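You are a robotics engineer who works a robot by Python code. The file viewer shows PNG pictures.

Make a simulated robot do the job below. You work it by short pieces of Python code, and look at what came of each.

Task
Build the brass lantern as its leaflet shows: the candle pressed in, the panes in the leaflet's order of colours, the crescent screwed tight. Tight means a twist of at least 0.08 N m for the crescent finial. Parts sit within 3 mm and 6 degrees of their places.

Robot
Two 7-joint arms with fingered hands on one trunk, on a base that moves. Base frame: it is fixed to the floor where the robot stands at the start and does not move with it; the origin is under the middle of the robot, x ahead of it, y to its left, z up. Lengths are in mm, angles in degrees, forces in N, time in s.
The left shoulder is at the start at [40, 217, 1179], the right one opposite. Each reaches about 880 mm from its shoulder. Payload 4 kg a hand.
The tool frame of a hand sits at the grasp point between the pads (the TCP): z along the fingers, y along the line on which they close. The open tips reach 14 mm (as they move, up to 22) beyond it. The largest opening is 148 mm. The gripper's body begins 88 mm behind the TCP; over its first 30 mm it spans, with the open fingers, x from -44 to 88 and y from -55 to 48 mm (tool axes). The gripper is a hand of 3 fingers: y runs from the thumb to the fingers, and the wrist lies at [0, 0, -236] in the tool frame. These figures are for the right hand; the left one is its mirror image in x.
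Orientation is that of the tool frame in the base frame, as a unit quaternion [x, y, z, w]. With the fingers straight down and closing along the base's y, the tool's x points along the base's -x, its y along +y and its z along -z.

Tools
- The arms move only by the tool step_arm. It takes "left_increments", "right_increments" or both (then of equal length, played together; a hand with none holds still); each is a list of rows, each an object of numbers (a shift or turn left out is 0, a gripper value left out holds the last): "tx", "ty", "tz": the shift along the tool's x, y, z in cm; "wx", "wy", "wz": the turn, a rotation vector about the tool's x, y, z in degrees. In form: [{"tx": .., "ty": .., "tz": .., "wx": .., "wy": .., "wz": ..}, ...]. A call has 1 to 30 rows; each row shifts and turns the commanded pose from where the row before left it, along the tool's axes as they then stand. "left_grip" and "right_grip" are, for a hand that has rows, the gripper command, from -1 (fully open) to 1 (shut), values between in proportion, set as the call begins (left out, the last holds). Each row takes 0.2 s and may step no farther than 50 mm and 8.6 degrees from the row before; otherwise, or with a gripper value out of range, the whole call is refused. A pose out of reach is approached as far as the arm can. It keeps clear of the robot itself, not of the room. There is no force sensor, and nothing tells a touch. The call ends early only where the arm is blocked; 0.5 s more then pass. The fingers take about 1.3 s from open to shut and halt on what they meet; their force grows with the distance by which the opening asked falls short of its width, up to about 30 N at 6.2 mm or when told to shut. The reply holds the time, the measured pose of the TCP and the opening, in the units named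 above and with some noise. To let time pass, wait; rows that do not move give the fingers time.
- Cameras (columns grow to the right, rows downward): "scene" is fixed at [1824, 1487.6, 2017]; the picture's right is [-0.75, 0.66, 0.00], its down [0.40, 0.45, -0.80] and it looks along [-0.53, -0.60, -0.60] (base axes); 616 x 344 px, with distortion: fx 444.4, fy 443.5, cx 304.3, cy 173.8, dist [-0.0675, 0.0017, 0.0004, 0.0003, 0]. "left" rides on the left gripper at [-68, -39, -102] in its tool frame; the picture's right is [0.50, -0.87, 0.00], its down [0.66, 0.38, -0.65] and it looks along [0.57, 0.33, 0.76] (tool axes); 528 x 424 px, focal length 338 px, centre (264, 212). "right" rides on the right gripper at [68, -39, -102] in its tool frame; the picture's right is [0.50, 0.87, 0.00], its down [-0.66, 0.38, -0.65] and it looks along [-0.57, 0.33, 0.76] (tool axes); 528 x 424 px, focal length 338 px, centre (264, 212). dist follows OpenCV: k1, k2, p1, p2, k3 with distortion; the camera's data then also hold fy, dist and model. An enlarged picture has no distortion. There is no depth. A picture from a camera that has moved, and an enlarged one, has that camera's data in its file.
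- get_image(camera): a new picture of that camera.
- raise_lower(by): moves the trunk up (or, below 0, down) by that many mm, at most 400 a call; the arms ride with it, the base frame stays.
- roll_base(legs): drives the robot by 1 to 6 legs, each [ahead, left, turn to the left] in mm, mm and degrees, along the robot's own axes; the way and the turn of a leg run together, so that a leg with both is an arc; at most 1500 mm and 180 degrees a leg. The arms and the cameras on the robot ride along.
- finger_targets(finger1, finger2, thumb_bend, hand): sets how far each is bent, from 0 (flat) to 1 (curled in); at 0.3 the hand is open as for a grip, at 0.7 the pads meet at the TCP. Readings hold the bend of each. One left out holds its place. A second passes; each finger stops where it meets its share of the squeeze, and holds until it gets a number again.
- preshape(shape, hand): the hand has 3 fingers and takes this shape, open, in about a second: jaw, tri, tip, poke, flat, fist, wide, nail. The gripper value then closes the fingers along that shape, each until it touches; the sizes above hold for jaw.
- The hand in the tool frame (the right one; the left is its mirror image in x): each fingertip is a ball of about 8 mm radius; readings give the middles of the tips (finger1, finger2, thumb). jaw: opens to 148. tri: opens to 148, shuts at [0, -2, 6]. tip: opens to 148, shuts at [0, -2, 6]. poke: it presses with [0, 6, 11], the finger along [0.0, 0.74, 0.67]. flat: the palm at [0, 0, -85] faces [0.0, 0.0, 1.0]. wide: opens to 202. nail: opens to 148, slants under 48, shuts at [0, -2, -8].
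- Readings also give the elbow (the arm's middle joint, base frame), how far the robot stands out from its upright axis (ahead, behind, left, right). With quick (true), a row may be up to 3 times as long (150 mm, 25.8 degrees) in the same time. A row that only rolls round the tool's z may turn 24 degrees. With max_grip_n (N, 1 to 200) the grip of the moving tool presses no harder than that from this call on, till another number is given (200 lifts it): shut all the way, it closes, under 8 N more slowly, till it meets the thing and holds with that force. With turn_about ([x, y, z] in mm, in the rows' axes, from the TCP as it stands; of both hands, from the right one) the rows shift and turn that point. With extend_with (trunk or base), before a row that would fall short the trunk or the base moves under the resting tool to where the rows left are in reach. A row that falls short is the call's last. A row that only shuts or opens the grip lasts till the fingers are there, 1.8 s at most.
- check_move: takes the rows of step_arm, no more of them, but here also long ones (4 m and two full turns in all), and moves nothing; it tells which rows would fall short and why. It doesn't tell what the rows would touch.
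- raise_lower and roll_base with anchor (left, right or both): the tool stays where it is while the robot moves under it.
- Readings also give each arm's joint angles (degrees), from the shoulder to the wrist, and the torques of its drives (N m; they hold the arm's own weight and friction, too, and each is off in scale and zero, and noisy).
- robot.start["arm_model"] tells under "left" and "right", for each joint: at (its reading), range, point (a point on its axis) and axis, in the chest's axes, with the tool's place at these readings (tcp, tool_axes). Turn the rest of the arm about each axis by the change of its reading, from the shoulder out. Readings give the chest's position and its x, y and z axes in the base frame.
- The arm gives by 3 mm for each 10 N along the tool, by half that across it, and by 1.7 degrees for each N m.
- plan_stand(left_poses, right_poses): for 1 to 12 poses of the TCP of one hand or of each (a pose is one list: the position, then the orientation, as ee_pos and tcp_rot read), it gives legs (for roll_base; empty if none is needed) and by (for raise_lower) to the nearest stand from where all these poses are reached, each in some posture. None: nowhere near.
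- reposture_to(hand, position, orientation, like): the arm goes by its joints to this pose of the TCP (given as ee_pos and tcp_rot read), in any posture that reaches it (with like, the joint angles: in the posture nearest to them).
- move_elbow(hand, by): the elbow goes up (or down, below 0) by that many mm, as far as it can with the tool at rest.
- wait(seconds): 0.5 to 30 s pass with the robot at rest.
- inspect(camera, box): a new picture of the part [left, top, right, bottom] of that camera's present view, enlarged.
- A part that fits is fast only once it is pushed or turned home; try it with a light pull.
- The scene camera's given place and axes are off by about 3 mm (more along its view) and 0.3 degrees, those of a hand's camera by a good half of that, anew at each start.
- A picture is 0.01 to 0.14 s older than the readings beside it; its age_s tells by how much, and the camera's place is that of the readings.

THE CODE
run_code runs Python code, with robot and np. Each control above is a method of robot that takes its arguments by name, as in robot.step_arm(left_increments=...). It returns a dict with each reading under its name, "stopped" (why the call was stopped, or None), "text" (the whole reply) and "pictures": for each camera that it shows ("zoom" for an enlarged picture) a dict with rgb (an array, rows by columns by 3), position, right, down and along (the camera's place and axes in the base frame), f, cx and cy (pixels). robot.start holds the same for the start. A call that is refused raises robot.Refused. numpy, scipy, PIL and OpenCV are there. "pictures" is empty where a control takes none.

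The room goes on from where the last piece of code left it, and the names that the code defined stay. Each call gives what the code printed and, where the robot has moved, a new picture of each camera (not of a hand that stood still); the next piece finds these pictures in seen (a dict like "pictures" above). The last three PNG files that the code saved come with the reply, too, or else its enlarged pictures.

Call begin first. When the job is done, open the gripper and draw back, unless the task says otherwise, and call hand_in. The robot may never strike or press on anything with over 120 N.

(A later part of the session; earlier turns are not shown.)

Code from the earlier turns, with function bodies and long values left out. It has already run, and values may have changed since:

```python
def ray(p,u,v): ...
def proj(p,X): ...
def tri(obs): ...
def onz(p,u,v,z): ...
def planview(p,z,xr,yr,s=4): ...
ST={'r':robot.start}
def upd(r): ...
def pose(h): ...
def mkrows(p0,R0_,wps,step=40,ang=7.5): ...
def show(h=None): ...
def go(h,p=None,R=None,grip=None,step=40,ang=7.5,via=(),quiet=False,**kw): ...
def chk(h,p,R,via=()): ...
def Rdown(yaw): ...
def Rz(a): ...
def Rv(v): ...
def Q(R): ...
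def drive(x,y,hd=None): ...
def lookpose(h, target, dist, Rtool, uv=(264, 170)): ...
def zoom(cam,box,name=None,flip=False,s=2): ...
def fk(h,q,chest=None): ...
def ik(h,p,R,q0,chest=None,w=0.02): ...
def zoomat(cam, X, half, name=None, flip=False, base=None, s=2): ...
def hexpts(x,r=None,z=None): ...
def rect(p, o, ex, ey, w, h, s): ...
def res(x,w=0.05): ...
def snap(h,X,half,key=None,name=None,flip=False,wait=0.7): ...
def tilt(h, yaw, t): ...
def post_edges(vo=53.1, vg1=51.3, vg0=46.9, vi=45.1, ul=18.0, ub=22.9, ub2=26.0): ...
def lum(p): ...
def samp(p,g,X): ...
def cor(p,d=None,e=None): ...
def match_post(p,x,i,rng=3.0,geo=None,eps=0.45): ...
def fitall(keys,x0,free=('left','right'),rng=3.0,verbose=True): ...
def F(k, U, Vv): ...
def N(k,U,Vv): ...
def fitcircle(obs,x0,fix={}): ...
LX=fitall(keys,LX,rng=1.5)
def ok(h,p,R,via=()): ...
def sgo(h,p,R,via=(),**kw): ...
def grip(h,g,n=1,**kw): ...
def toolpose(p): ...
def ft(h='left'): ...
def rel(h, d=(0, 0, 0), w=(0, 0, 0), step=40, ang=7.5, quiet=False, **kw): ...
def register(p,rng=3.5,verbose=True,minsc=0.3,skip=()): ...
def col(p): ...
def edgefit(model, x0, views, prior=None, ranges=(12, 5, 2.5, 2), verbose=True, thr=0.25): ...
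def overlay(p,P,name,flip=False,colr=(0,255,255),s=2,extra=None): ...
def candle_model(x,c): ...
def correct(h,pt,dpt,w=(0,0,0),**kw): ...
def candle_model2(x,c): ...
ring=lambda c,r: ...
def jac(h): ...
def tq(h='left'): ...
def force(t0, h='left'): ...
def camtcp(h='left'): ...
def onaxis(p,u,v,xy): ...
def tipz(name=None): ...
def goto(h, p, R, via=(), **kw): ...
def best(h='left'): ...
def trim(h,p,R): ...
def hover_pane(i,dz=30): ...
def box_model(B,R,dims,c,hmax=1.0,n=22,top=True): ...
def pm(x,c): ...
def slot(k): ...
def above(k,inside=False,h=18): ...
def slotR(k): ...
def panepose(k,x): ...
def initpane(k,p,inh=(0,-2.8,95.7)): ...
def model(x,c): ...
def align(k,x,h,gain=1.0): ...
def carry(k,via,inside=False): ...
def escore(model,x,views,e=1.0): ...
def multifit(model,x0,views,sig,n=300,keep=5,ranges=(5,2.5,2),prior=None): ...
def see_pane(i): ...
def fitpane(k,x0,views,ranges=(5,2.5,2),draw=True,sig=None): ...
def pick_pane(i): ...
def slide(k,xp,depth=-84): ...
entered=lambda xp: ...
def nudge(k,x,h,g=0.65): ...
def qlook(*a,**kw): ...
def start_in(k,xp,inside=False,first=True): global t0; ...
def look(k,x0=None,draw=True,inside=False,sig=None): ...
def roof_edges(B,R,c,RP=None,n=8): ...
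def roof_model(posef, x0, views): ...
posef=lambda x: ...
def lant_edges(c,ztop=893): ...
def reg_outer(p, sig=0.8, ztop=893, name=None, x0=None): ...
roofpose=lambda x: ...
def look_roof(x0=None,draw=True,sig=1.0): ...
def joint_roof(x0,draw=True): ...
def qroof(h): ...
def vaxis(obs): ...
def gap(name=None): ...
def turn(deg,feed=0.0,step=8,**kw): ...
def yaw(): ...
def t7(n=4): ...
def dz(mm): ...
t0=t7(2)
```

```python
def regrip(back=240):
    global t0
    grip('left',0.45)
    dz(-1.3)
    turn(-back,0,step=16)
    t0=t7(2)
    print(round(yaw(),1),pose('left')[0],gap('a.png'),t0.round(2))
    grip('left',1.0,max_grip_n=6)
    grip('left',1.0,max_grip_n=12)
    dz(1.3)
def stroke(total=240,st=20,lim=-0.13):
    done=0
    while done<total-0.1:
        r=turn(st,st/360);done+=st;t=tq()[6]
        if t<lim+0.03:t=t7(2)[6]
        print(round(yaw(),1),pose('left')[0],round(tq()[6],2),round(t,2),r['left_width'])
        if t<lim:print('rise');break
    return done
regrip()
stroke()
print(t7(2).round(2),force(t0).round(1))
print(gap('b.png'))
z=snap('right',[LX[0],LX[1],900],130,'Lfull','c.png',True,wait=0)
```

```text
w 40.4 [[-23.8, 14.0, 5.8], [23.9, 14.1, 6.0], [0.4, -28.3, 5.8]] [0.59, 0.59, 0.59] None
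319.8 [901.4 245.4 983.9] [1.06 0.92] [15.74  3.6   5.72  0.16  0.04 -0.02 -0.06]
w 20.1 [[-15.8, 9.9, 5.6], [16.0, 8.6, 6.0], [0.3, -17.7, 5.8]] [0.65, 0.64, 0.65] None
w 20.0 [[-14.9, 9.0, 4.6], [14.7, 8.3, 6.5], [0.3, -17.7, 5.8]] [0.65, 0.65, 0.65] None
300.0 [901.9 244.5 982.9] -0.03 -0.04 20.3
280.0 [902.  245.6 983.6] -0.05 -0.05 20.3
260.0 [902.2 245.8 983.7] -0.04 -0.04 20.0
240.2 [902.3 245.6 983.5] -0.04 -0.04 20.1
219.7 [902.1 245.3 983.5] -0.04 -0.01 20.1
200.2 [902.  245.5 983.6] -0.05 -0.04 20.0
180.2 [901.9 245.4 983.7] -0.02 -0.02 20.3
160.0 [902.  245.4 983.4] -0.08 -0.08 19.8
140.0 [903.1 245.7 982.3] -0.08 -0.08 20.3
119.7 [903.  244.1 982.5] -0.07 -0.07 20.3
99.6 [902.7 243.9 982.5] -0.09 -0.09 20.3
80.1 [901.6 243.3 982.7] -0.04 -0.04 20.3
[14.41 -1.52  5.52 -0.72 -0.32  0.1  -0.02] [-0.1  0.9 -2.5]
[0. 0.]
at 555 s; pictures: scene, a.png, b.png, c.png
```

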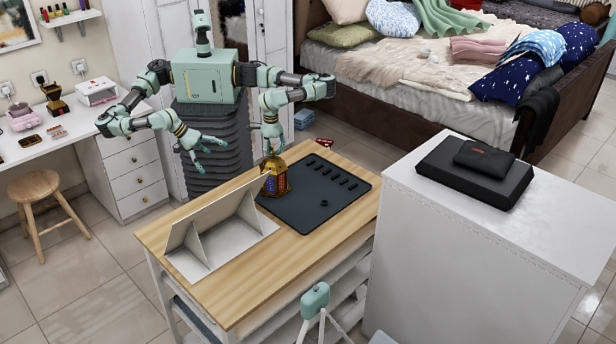

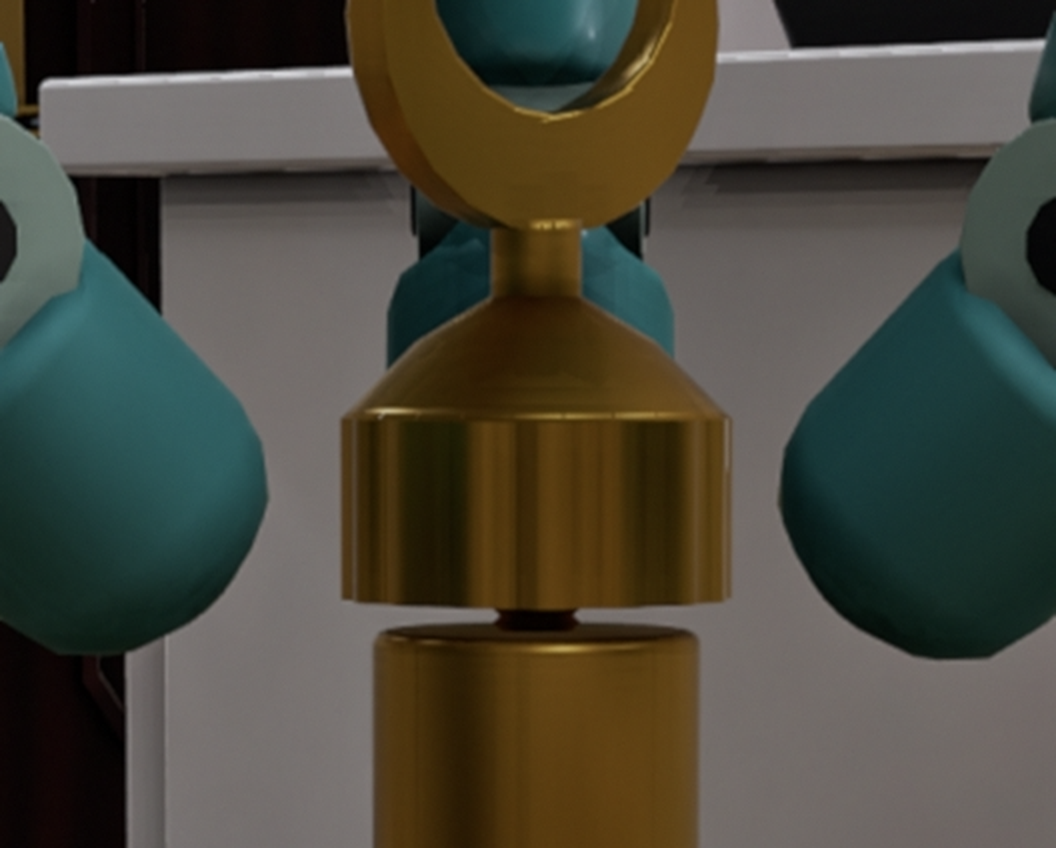

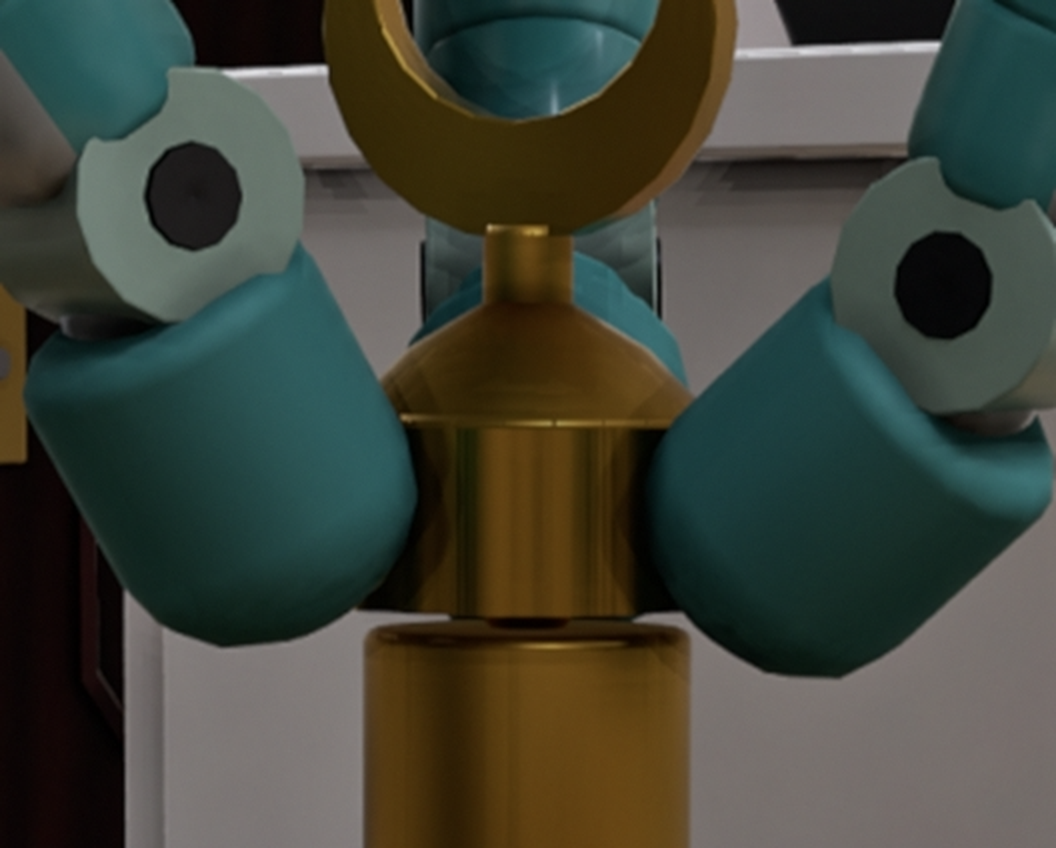

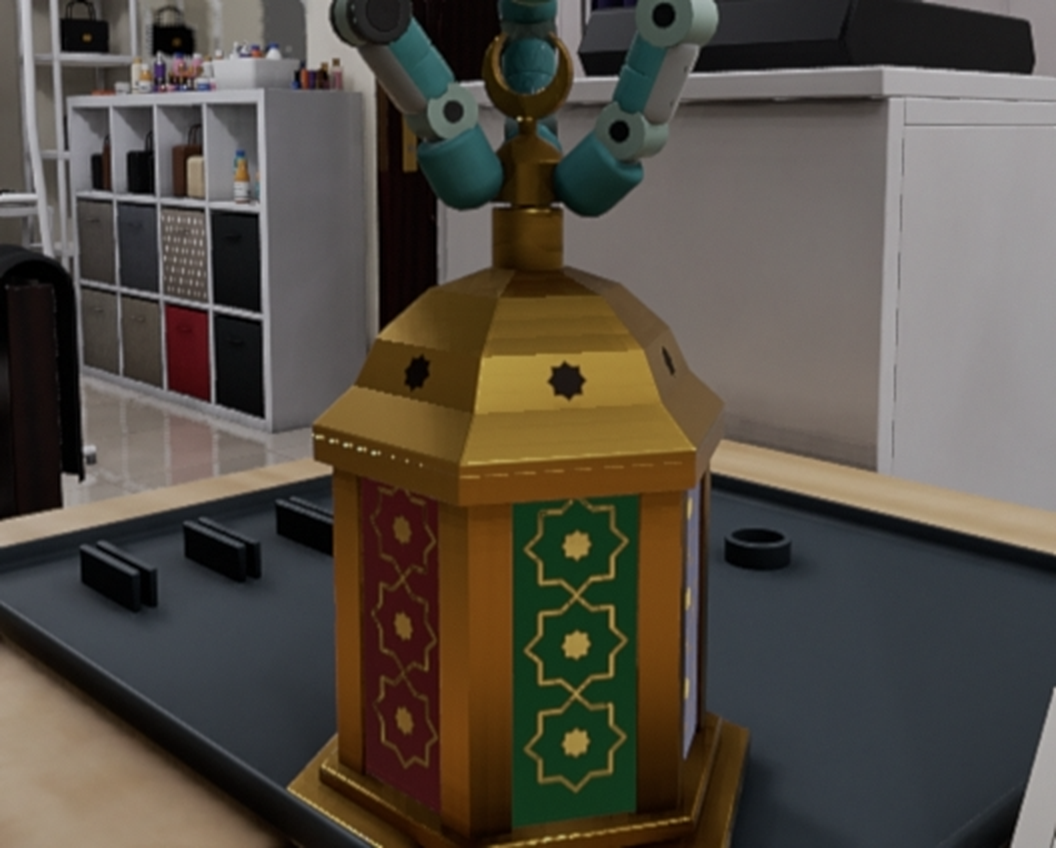

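```python
regrip()
stroke(240,12,-0.13)
print(t7(3).round(2),force(t0).round(1))
print(gap('b.png'))
z=snap('right',[LX[0],LX[1],900],130,'Lfull2','c.png',True,wait=0)
```

```text
w 40.5 [[-23.4, 14.5, 6.1], [23.5, 14.2, 5.8], [0.0, -28.0, 5.9]] [0.59, 0.59, 0.59] None
319.8 [901.3 245.7 983.1] [0.26 0.26] [15.95  4.33  6.14  0.34  0.02 -0.02 -0.06]
w 21.6 [[-16.1, 9.3, 5.2], [15.9, 9.0, 5.9], [0.0, -18.0, 5.4]] [0.64, 0.65, 0.64] None
w 21.2 [[-16.1, 9.3, 5.2], [15.0, 9.7, 5.9], [0.0, -18.0, 5.4]] [0.65, 0.65, 0.64] None
308.3 [900.3 245.4 982.4] -0.04 -0.04 21.4
296.0 [900.5 245.1 982.3] -0.08 -0.08 21.0
284.1 [900.4 245.6 982.3] -0.05 -0.05 21.2
271.9 [900.6 245.5 982.3] 0.04 0.04 21.3
259.8 [900.7 245.3 982.2] -0.09 -0.09 21.3
248.1 [900.3 245.8 982.5] -0.07 -0.07 21.3
236.0 [900.5 245.8 982.3] -0.08 -0.08 21.3
224.1 [900.7 245.6 982. ] -0.07 -0.07 21.2
211.9 [900.6 244.7 983.4] 0.02 0.02 21.2
200.0 [900.8 244.7 983.4] -0.06 -0.06 21.2
187.9 [900.9 244.5 983.3] -0.09 -0.09 21.0
175.9 [901.  244.7 983.3] -0.07 -0.07 21.0
164.2 [900.4 244.6 983.2] -0.1 -0.1 21.0
152.1 [900.6 245.1 982.2] -0.06 -0.06 20.6
139.8 [900.9 245.3 982.1] -0.04 -0.04 20.5
128.2 [900.9 245.4 982.1] -0.1 -0.1 20.2
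115.8 [901.  244.9 981.7] -0.06 -0.06 20.2
103.8 [901.4 244.8 981.6] -0.09 -0.09 20.2
91.8 [901.2 244.8 981.5] -0.08 -0.08 20.1
80.1 [901.5 245.  981.6] -0.07 -0.07 20.1
[15.23 -1.84  6.62  0.07  0.07  0.05  0.  ] [ 1.6 -1.1 -0.8]
[0. 0.]
at 584 s; pictures: scene, a.png, b.png, c.png
```

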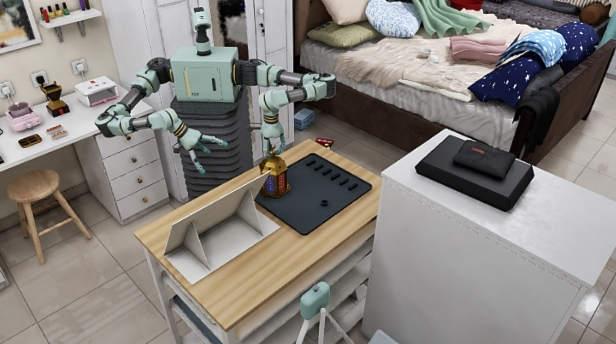

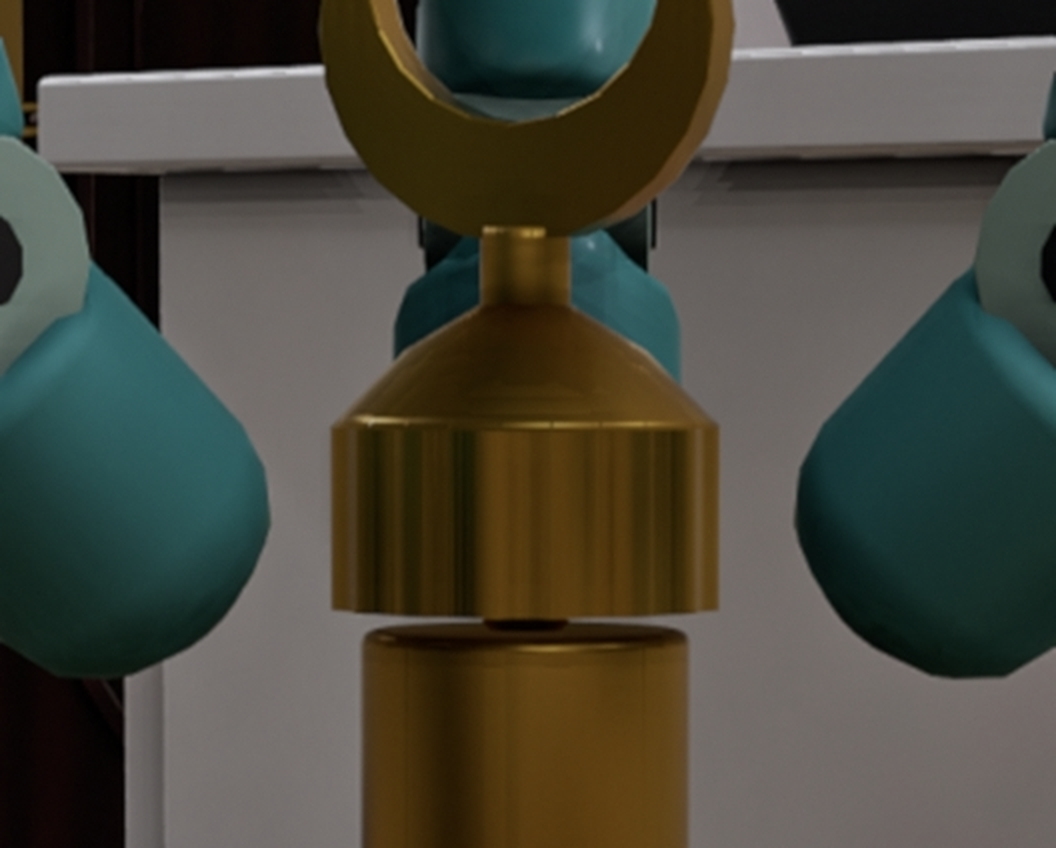

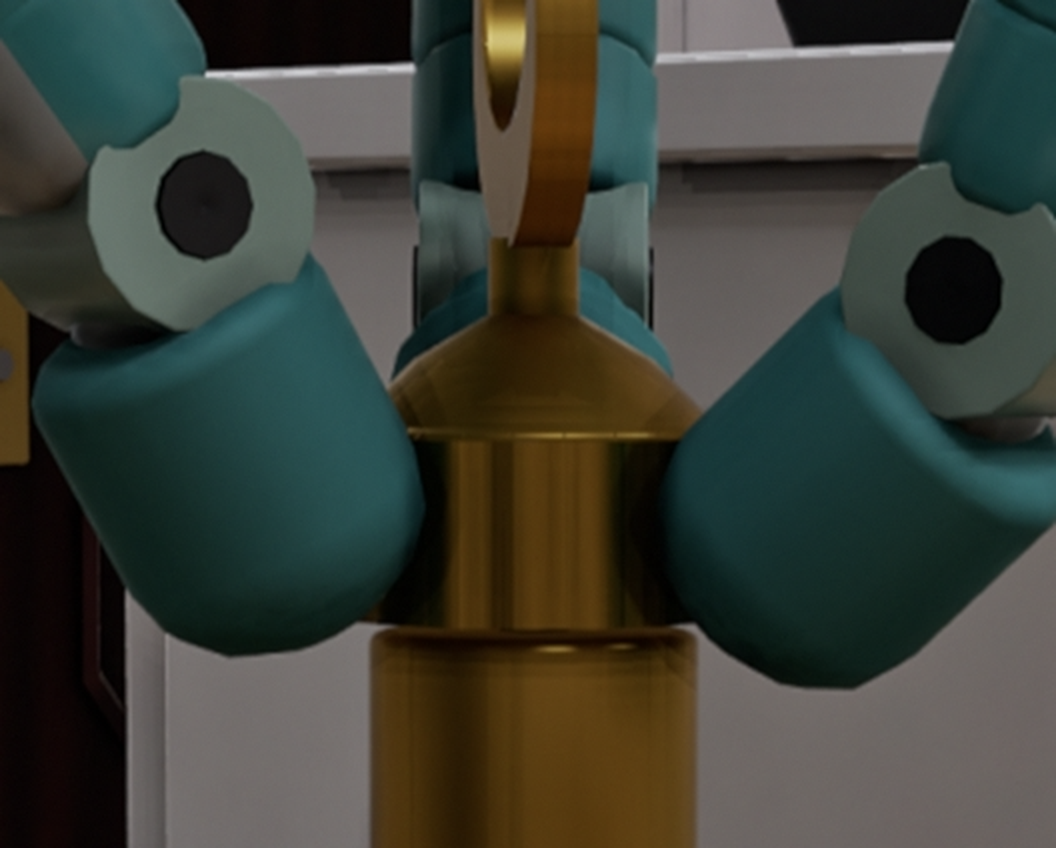

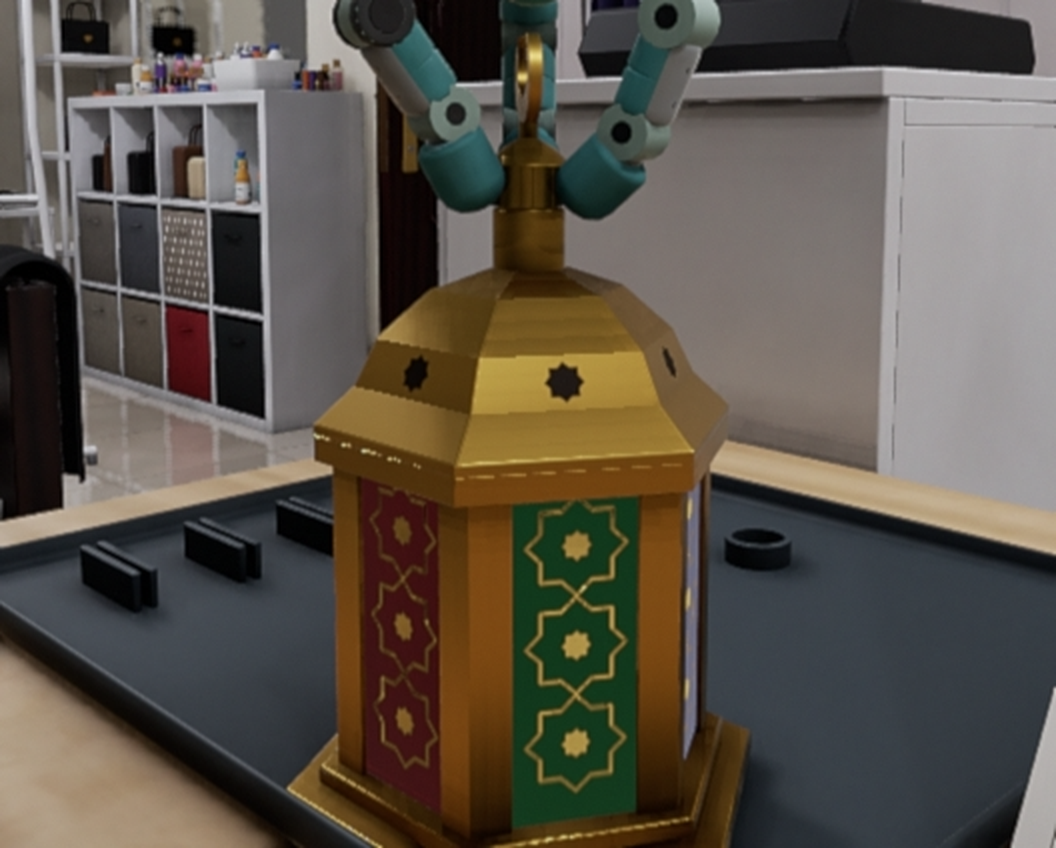

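```python
def greenx():
    a=robot.get_image(camera='right')['pictures']['right']['rgb'].astype(float)
    m=(a[...,1]>1.5*a[...,0]+5)&(a[...,1]>1.35*a[...,2])&(a[...,1]>35)
    from scipy import ndimage as ni
    l,n=ni.label(ni.binary_closing(m,iterations=3));s=ni.sum(m,l,range(1,n+1));k=np.argmax(s)+1
    ys,xs=np.nonzero(ni.binary_fill_holes(l==k));return np.round([xs.mean(),ys.mean(),len(xs)],2)
g0=greenx();print(g0,greenx())
regrip()
print(t7(3).round(2),force(t0).round(1))
for k in range(25):
    r=turn(8,8/360);t=t7(2)[6];g=greenx()
    print(round(yaw(),1),pose('left')[0],round(t,3),r['left_width'],g-g0)
    if t<-0.13 or abs(g[0]-g0[0])>1.5:break
print(t7(3).round(2),force(t0).round(1))
print(gap('b.png'))
z=snap('right',[LX[0],LX[1],900],130,'Lfull2','c.png',True,wait=0)
```

```text
[ 254.03  112.41 2448.  ] [ 254.    112.29 2447.  ]
w 41.1 [[-25.6, 14.3, 5.8], [24.4, 14.4, 6.4], [0.0, -28.0, 6.9]] [0.59, 0.59, 0.59] None
319.7 [901.5 246.4 984.5] [0. 0.] [15.9   4.58  5.9   0.57 -0.01  0.   -0.09]
w 21.7 [[-17.8, 9.5, 5.7], [16.9, 9.7, 5.8], [-0.1, -18.4, 5.5]] [0.64, 0.64, 0.64] None
w 20.6 [[-16.4, 9.3, 6.2], [15.2, 8.1, 6.2], [-0.5, -16.4, 5.8]] [0.64, 0.65, 0.64] None
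[15.42  3.18  5.85  0.85  0.25  0.03 -0.04] [ 1.2 -1.7 -1. ]
311.8 [902.2 246.7 982.9] -0.04 21.1 [ 0.   -0.11 11.  ]
303.7 [902.2 246.8 983. ] -0.035 21.1 [ 0.15  0.02 -1.  ]
295.8 [902.  246.8 982.9] -0.025 21.0 [0.14 0.   5.  ]
287.6 [902.2 246.6 983.1] -0.02 21.0 [  0.28   0.09 -10.  ]
279.8 [902.2 246.9 982.9] -0.005 21.0 [ 0.13 -0.03 -7.  ]
272.2 [902.  246.5 983.2] -0.02 21.0 [  0.32   0.1  -21.  ]
264.0 [902.3 246.7 983.1] -0.04 21.0 [ 0.13  0.06 -2.  ]
256.0 [901.9 245.1 982.5] -0.04 21.0 [ 0.27  0.21 -9.  ]
247.9 [901.7 244.8 982.6] -0.045 21.3 [ 0.34  0.27 -7.  ]
239.7 [900.1 244.9 983. ] -0.055 21.3 [ 0.32  0.3  -4.  ]
231.8 [902.2 246.2 983.1] -0.04 21.4 [  0.31   0.1  -12.  ]
223.8 [900.9 246.1 984. ] 0.005 21.4 [ 0.27  1.39 71.  ]
216.3 [900.9 245.4 983.8] -0.02 21.4 [ 0.3   0.68 23.  ]
208.0 [900.9 245.7 983.8] -0.05 21.4 [ 0.15  0.77 49.  ]
200.0 [901.3 245.3 983.6] -0.02 21.3 [ 0.36  0.4  -1.  ]
191.8 [900.9 245.7 983.9] -0.04 21.3 [ 0.16  1.37 87.  ]
184.1 [901.2 245.2 983.5] -0.01 21.2 [ 0.37  0.39 -3.  ]
176.0 [901.4 244.3 983. ] -0.04 20.9 [0.3  0.49 6.  ]
167.8 [901.3 244.3 982.9] -0.06 20.9 [ 0.12  0.23 13.  ]
160.0 [901.4 244.7 982.9] -0.035 20.9 [ 0.35  0.42 -3.  ]
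152.0 [900.9 244.9 983.3] -0.04 20.9 [ 0.16  1.47 87.  ]
143.9 [901.2 244.9 983.2] 0.03 20.9 [ 0.26  0.5  15.  ]
136.1 [901.4 244.8 983.2] -0.025 20.6 [ 0.21  0.38 17.  ]
128.1 [901.4 244.8 983.1] -0.04 20.6 [ 0.23  0.41 17.  ]
120.0 [901.2 244.3 982.9] -0.04 20.6 [ 0.24  0.28 10.  ]
[16.11 -0.76  6.82 -0.17 -0.1  -0.14 -0.03] [ 2.  -0.4  1.4]
[7.39 0.  ]
at 638 s; pictures: scene, left, a.png, b.png, c.png
```

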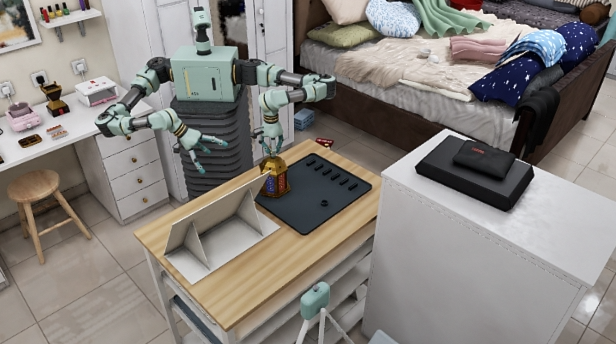

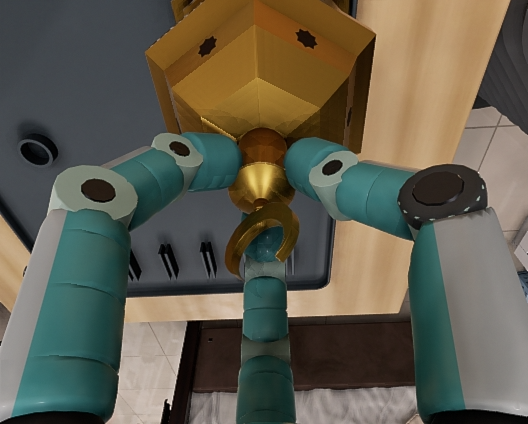

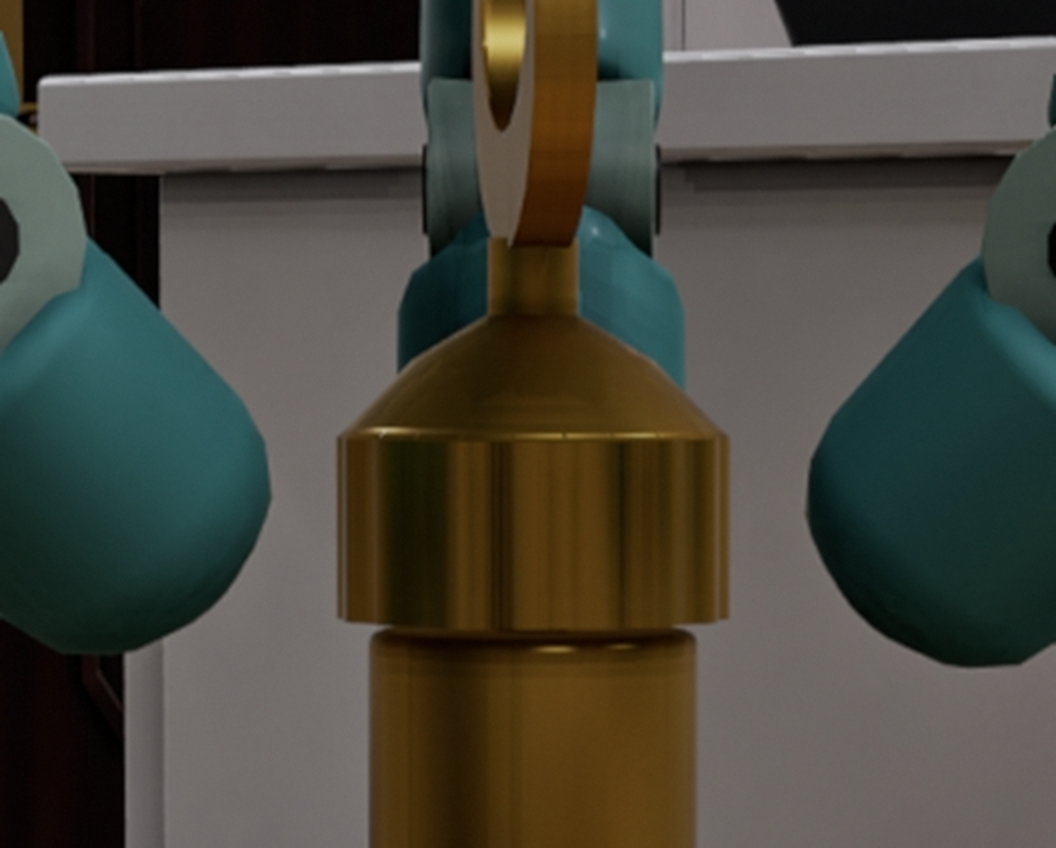

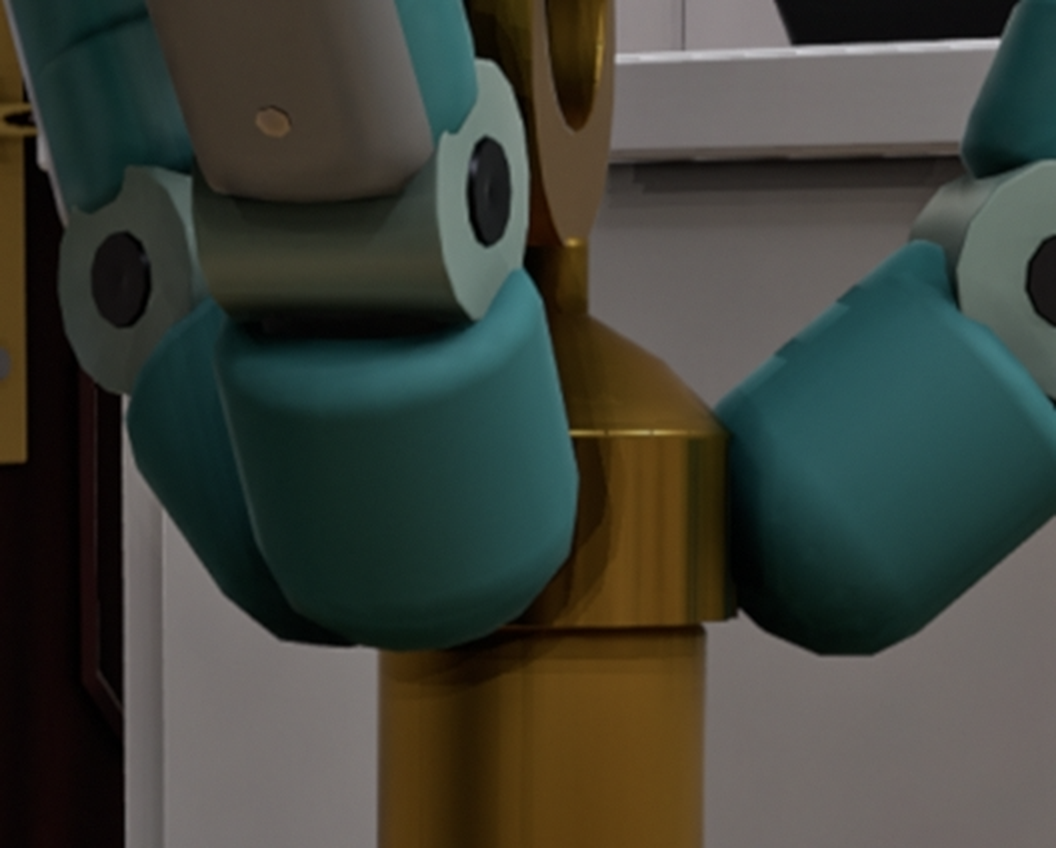

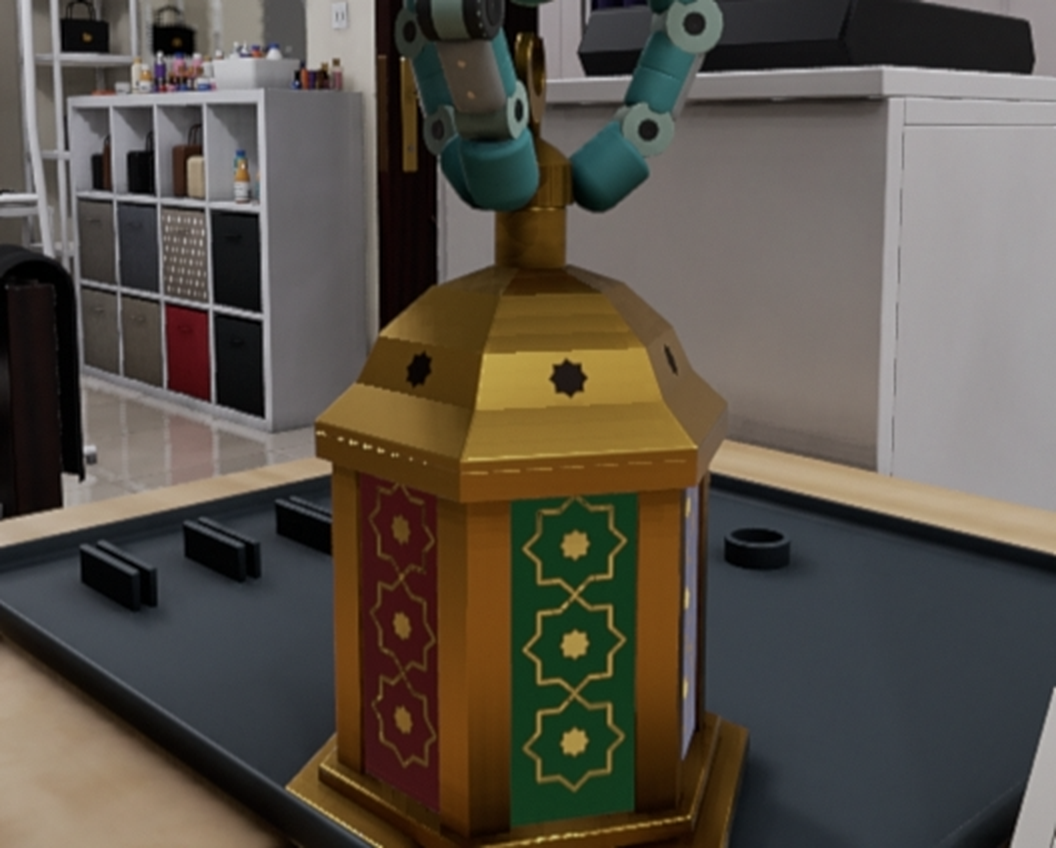

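```python
dz(2.0)
print(t7(3).round(2),force(t0).round(1),greenx()-g0)
for k in range(6):
    r=turn(8,8/360);t=t7(3)[6];g=greenx()
    print(round(yaw(),1),pose('left')[0],round(t,3),r['left_width'],g-g0)
    if t<-0.13 or abs(g[0]-g0[0])>1.5:break
print(t7(3).round(2),force(t0).round(1))
print(gap('b.png'))
z=snap('right',[LX[0],LX[1],900],130,'Lfull2','c.png',True,wait=0)
```

```text
[15.22 -0.42  5.92 -0.72 -0.65 -0.35 -0.06] [ 1.9  2.1 -2.1] [-0.01 -0.12  2.  ]
111.6 [902.1 245.1 981.5] -0.027 20.7 [0.01 0.   5.  ]
103.9 [901.7 245.3 981.5] -0.017 21.6 [0.02 0.03 5.  ]
96.2 [901.8 245.2 981.5] -0.03 21.9 [ 0.08 -0.01  5.  ]
88.2 [901.8 245.2 981.4] -0.09 21.9 [  0.1    0.15 -11.  ]
80.2 [900.7 243.8 980.8] -0.117 22.1 [0.02 0.   4.  ]
71.9 [900.4 243.6 980.7] -0.153 22.7 [ 0.   -0.04  3.  ]
[14.67 -2.32  6.22  0.12 -0.08 -0.3  -0.13] [ 3.7 -0.9 -1.6]
[0. 0.]
at 654 s; pictures: scene, left, b.png, c.png
```

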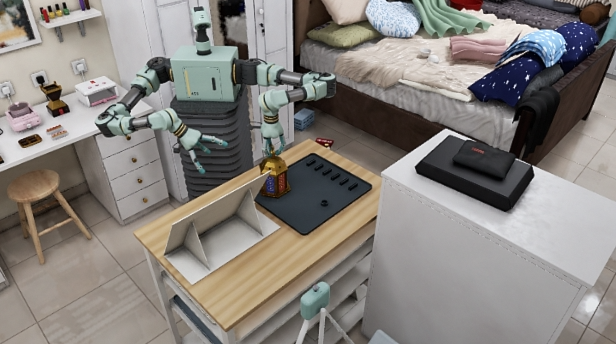

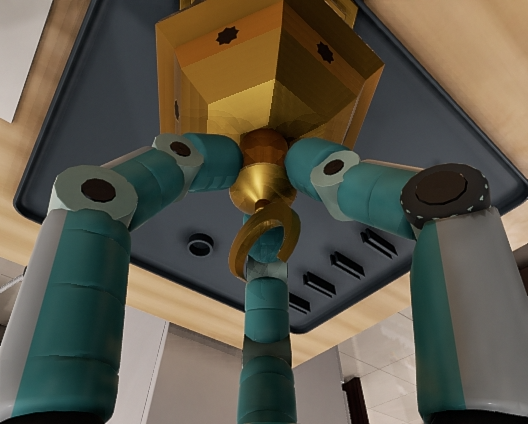

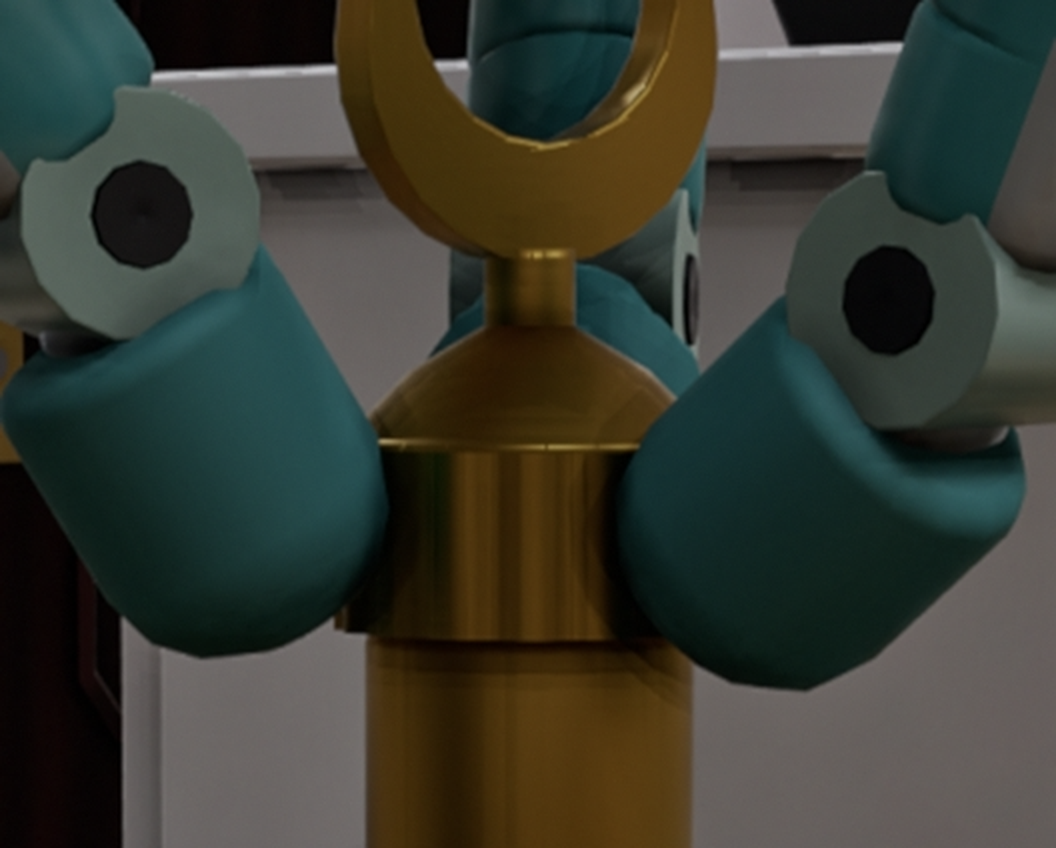

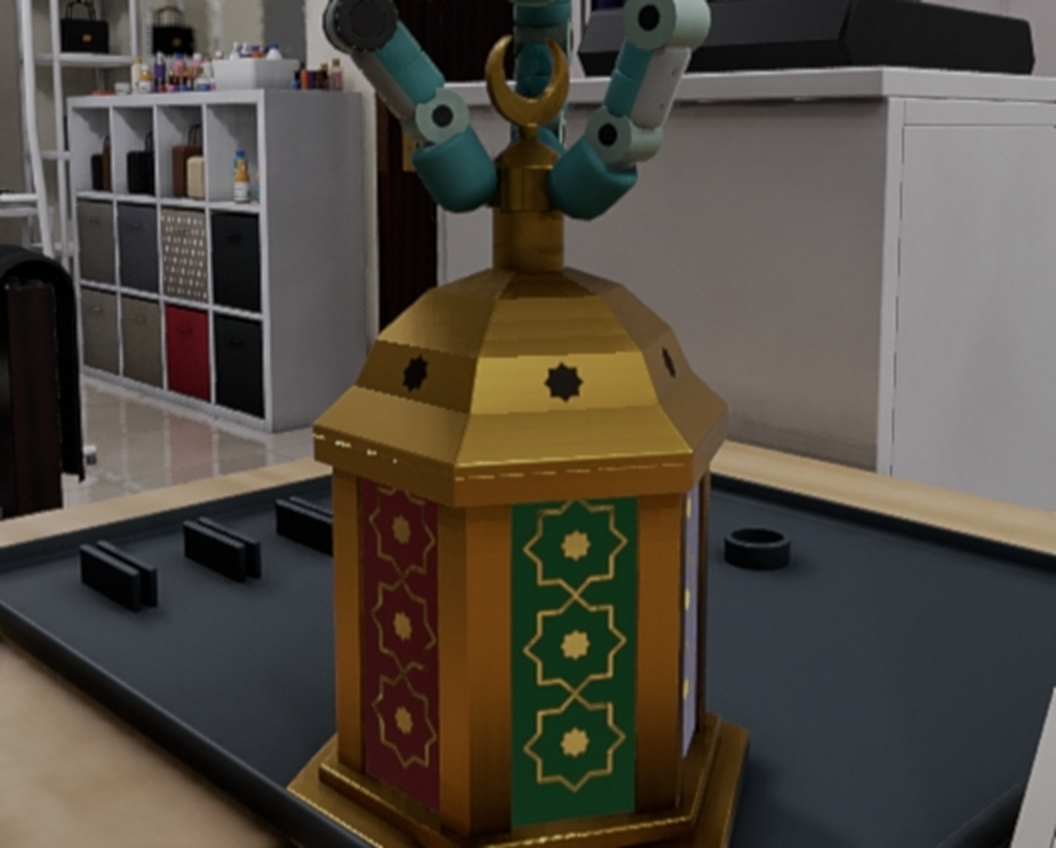

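```python
grip('left',0.45)
print('released at 72',t7(6).round(3))
dz(-2.3)
turn(-136,0,step=16)
turn(8,0)
t0=t7(8)
print(round(yaw(),1),pose('left')[0],gap('a.png'),t0.round(3))
grip('left',1.0,max_grip_n=6)
grip('left',1.0,max_grip_n=20)
dz(2.0)
print(t7(5).round(3),force(t0).round(1))
for k in range(8):
    r=turn(5,0);t=t7(5)[6];g=greenx()
    print(round(yaw(),1),pose('left')[0],round(t,3),round(t-t0[6],3),r['left_width'],g-g0)
    if t-t0[6]<-0.16 or abs(g[0]-g0[0])>1.5:break
print(t7(6).round(3),force(t0).round(1))
print(gap('b.png'))
z=snap('right',[LX[0],LX[1],900],130,'Lfull2','c.png',True,wait=0)
```

```text
w 40.4 [[-23.9, 14.6, 5.3], [24.9, 14.6, 6.2], [0.5, -28.1, 6.1]] [0.59, 0.59, 0.59] None
released at 72 [15.12 -1.79  6.06  0.04  0.01 -0.02 -0.01]
200.0 [901.  244.2 982.7] [0. 0.] [15.49  1.59  6.12  0.25 -0.03 -0.06 -0.03]
w 20.9 [[-14.9, 9.2, 6.5], [15.8, 9.4, 5.2], [-1.0, -17.7, 6.2]] [0.65, 0.64, 0.64] None
w 20.7 [[-14.0, 8.8, 6.2], [15.8, 8.2, 5.2], [-0.1, -17.9, 6.3]] [0.66, 0.65, 0.64] None
[15.25  1.08  6.1   0.21 -0.16 -0.18 -0.01] [ 0.3  0.4 -0.9]
195.0 [900.4 246.1 981.2] -0.11 -0.085 21.5 [-0.07 -0.08 -3.  ]
190.3 [900.7 246.4 981.1] -0.246 -0.221 21.5 [-0.01 -0.07  5.  ]
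[13.86  2.32  5.41  0.13 -0.09  0.18 -0.17] [-4.3  1.8 -4.2]
[0. 0.]
at 681 s; pictures: scene, left, a.png, b.png, c.png
```

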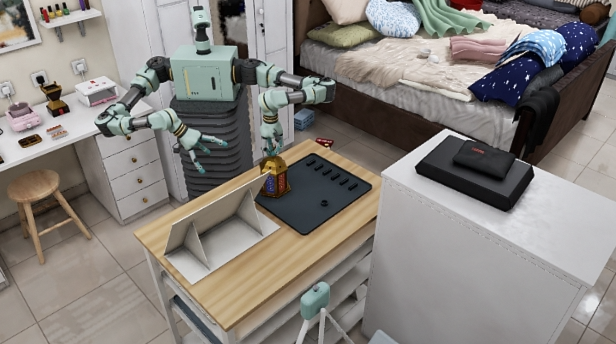

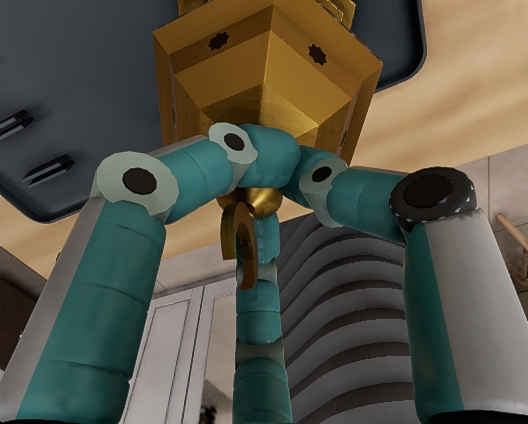

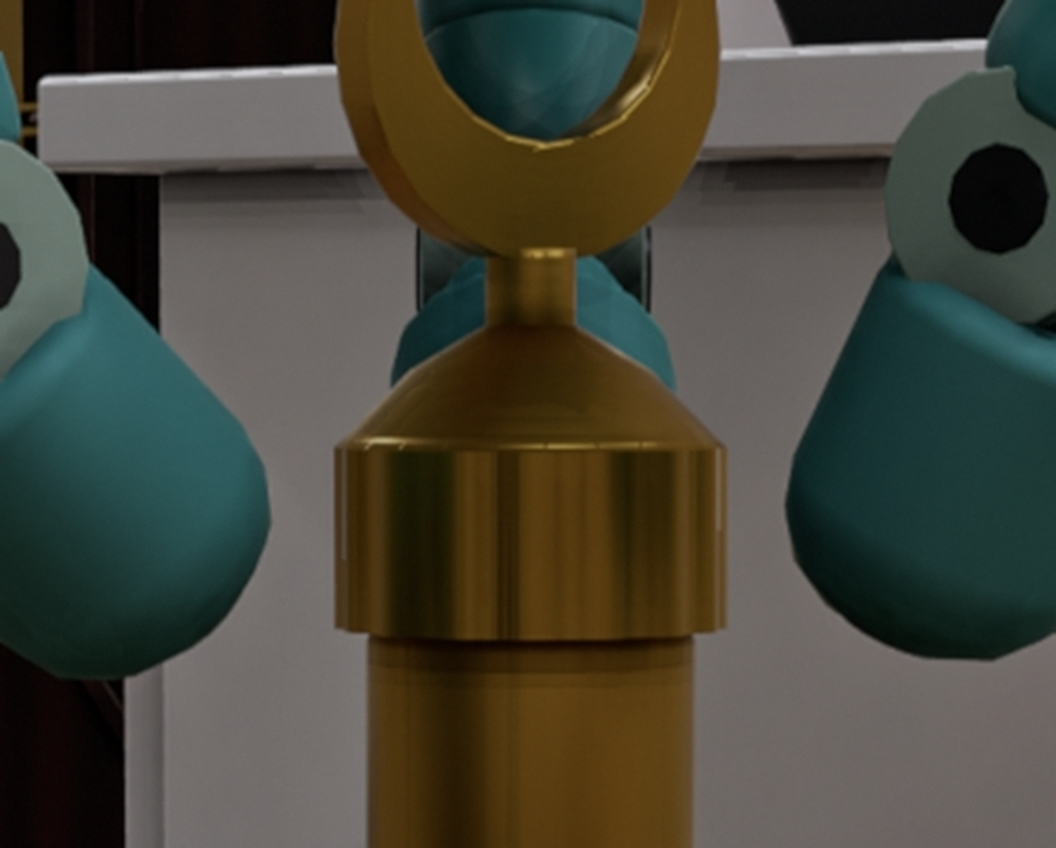

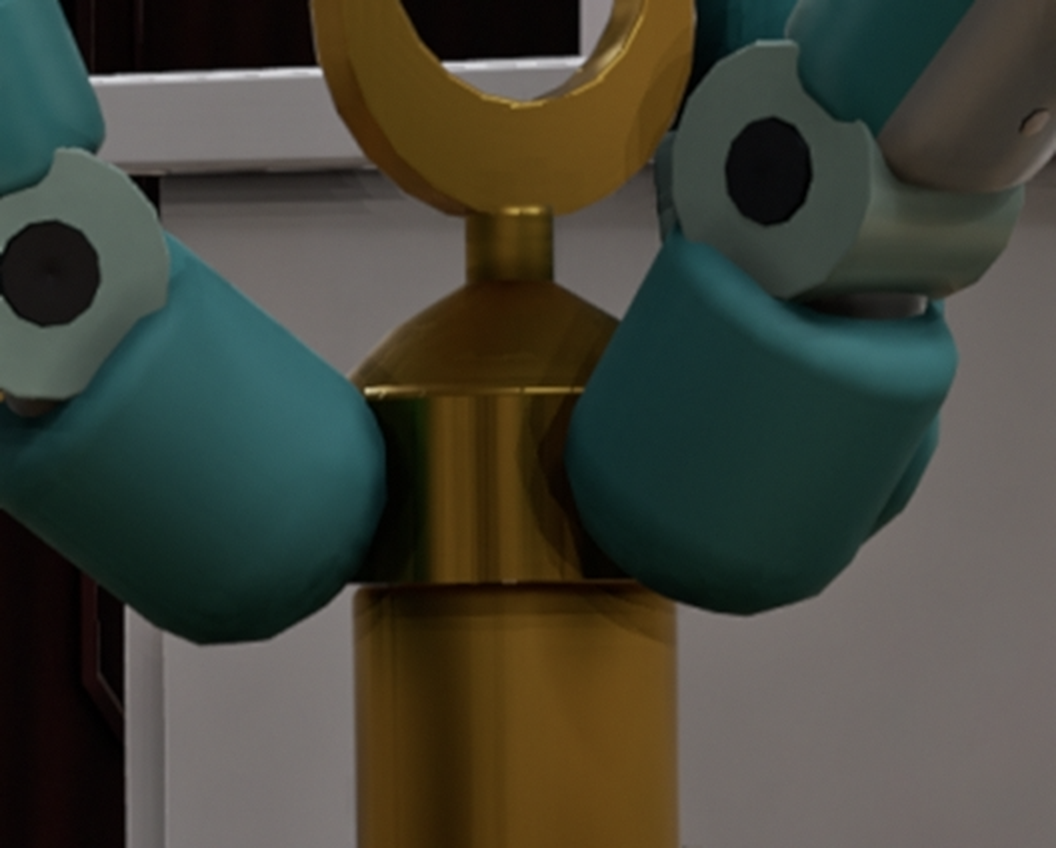

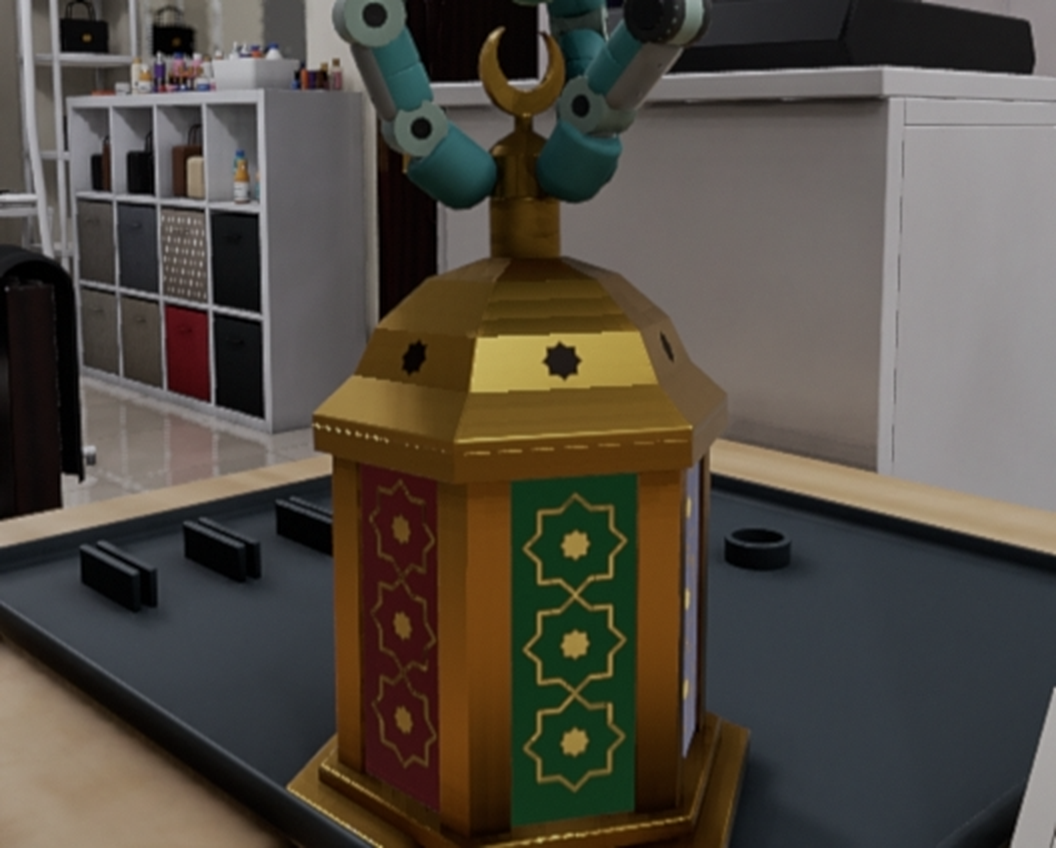

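```python
print(ST['r']['left_fingertips'],ST['r']['left_bend'],ST['r']['left_width'])
grip('left',0.4,max_grip_n=6)
print(t7(3).round(3),pose('left')[0],greenx()-g0)
print(gap('b.png'))
z=snap('right',[LX[0],LX[1],900],130,'Lfull2','c.png',True,wait=0)
```

```text
[[-10.3, -11.4, -0.8], [13.0, 13.0, 4.8], [0.0, -11.7, 3.1]] [0.73, 0.65, 0.66] 18.5
w 44.7 [[-26.9, 14.7, 6.4], [26.1, 16.0, 6.0], [0.5, -29.9, 6.3]] [0.58, 0.58, 0.58] None
[15.16  1.06  6.32  0.3  -0.03 -0.06 -0.02] [900.4 246.1 981.8] [ 0.14  0.02 -3.  ]
[0. 0.]
at 684 s; pictures: scene, left, b.png, c.png
```

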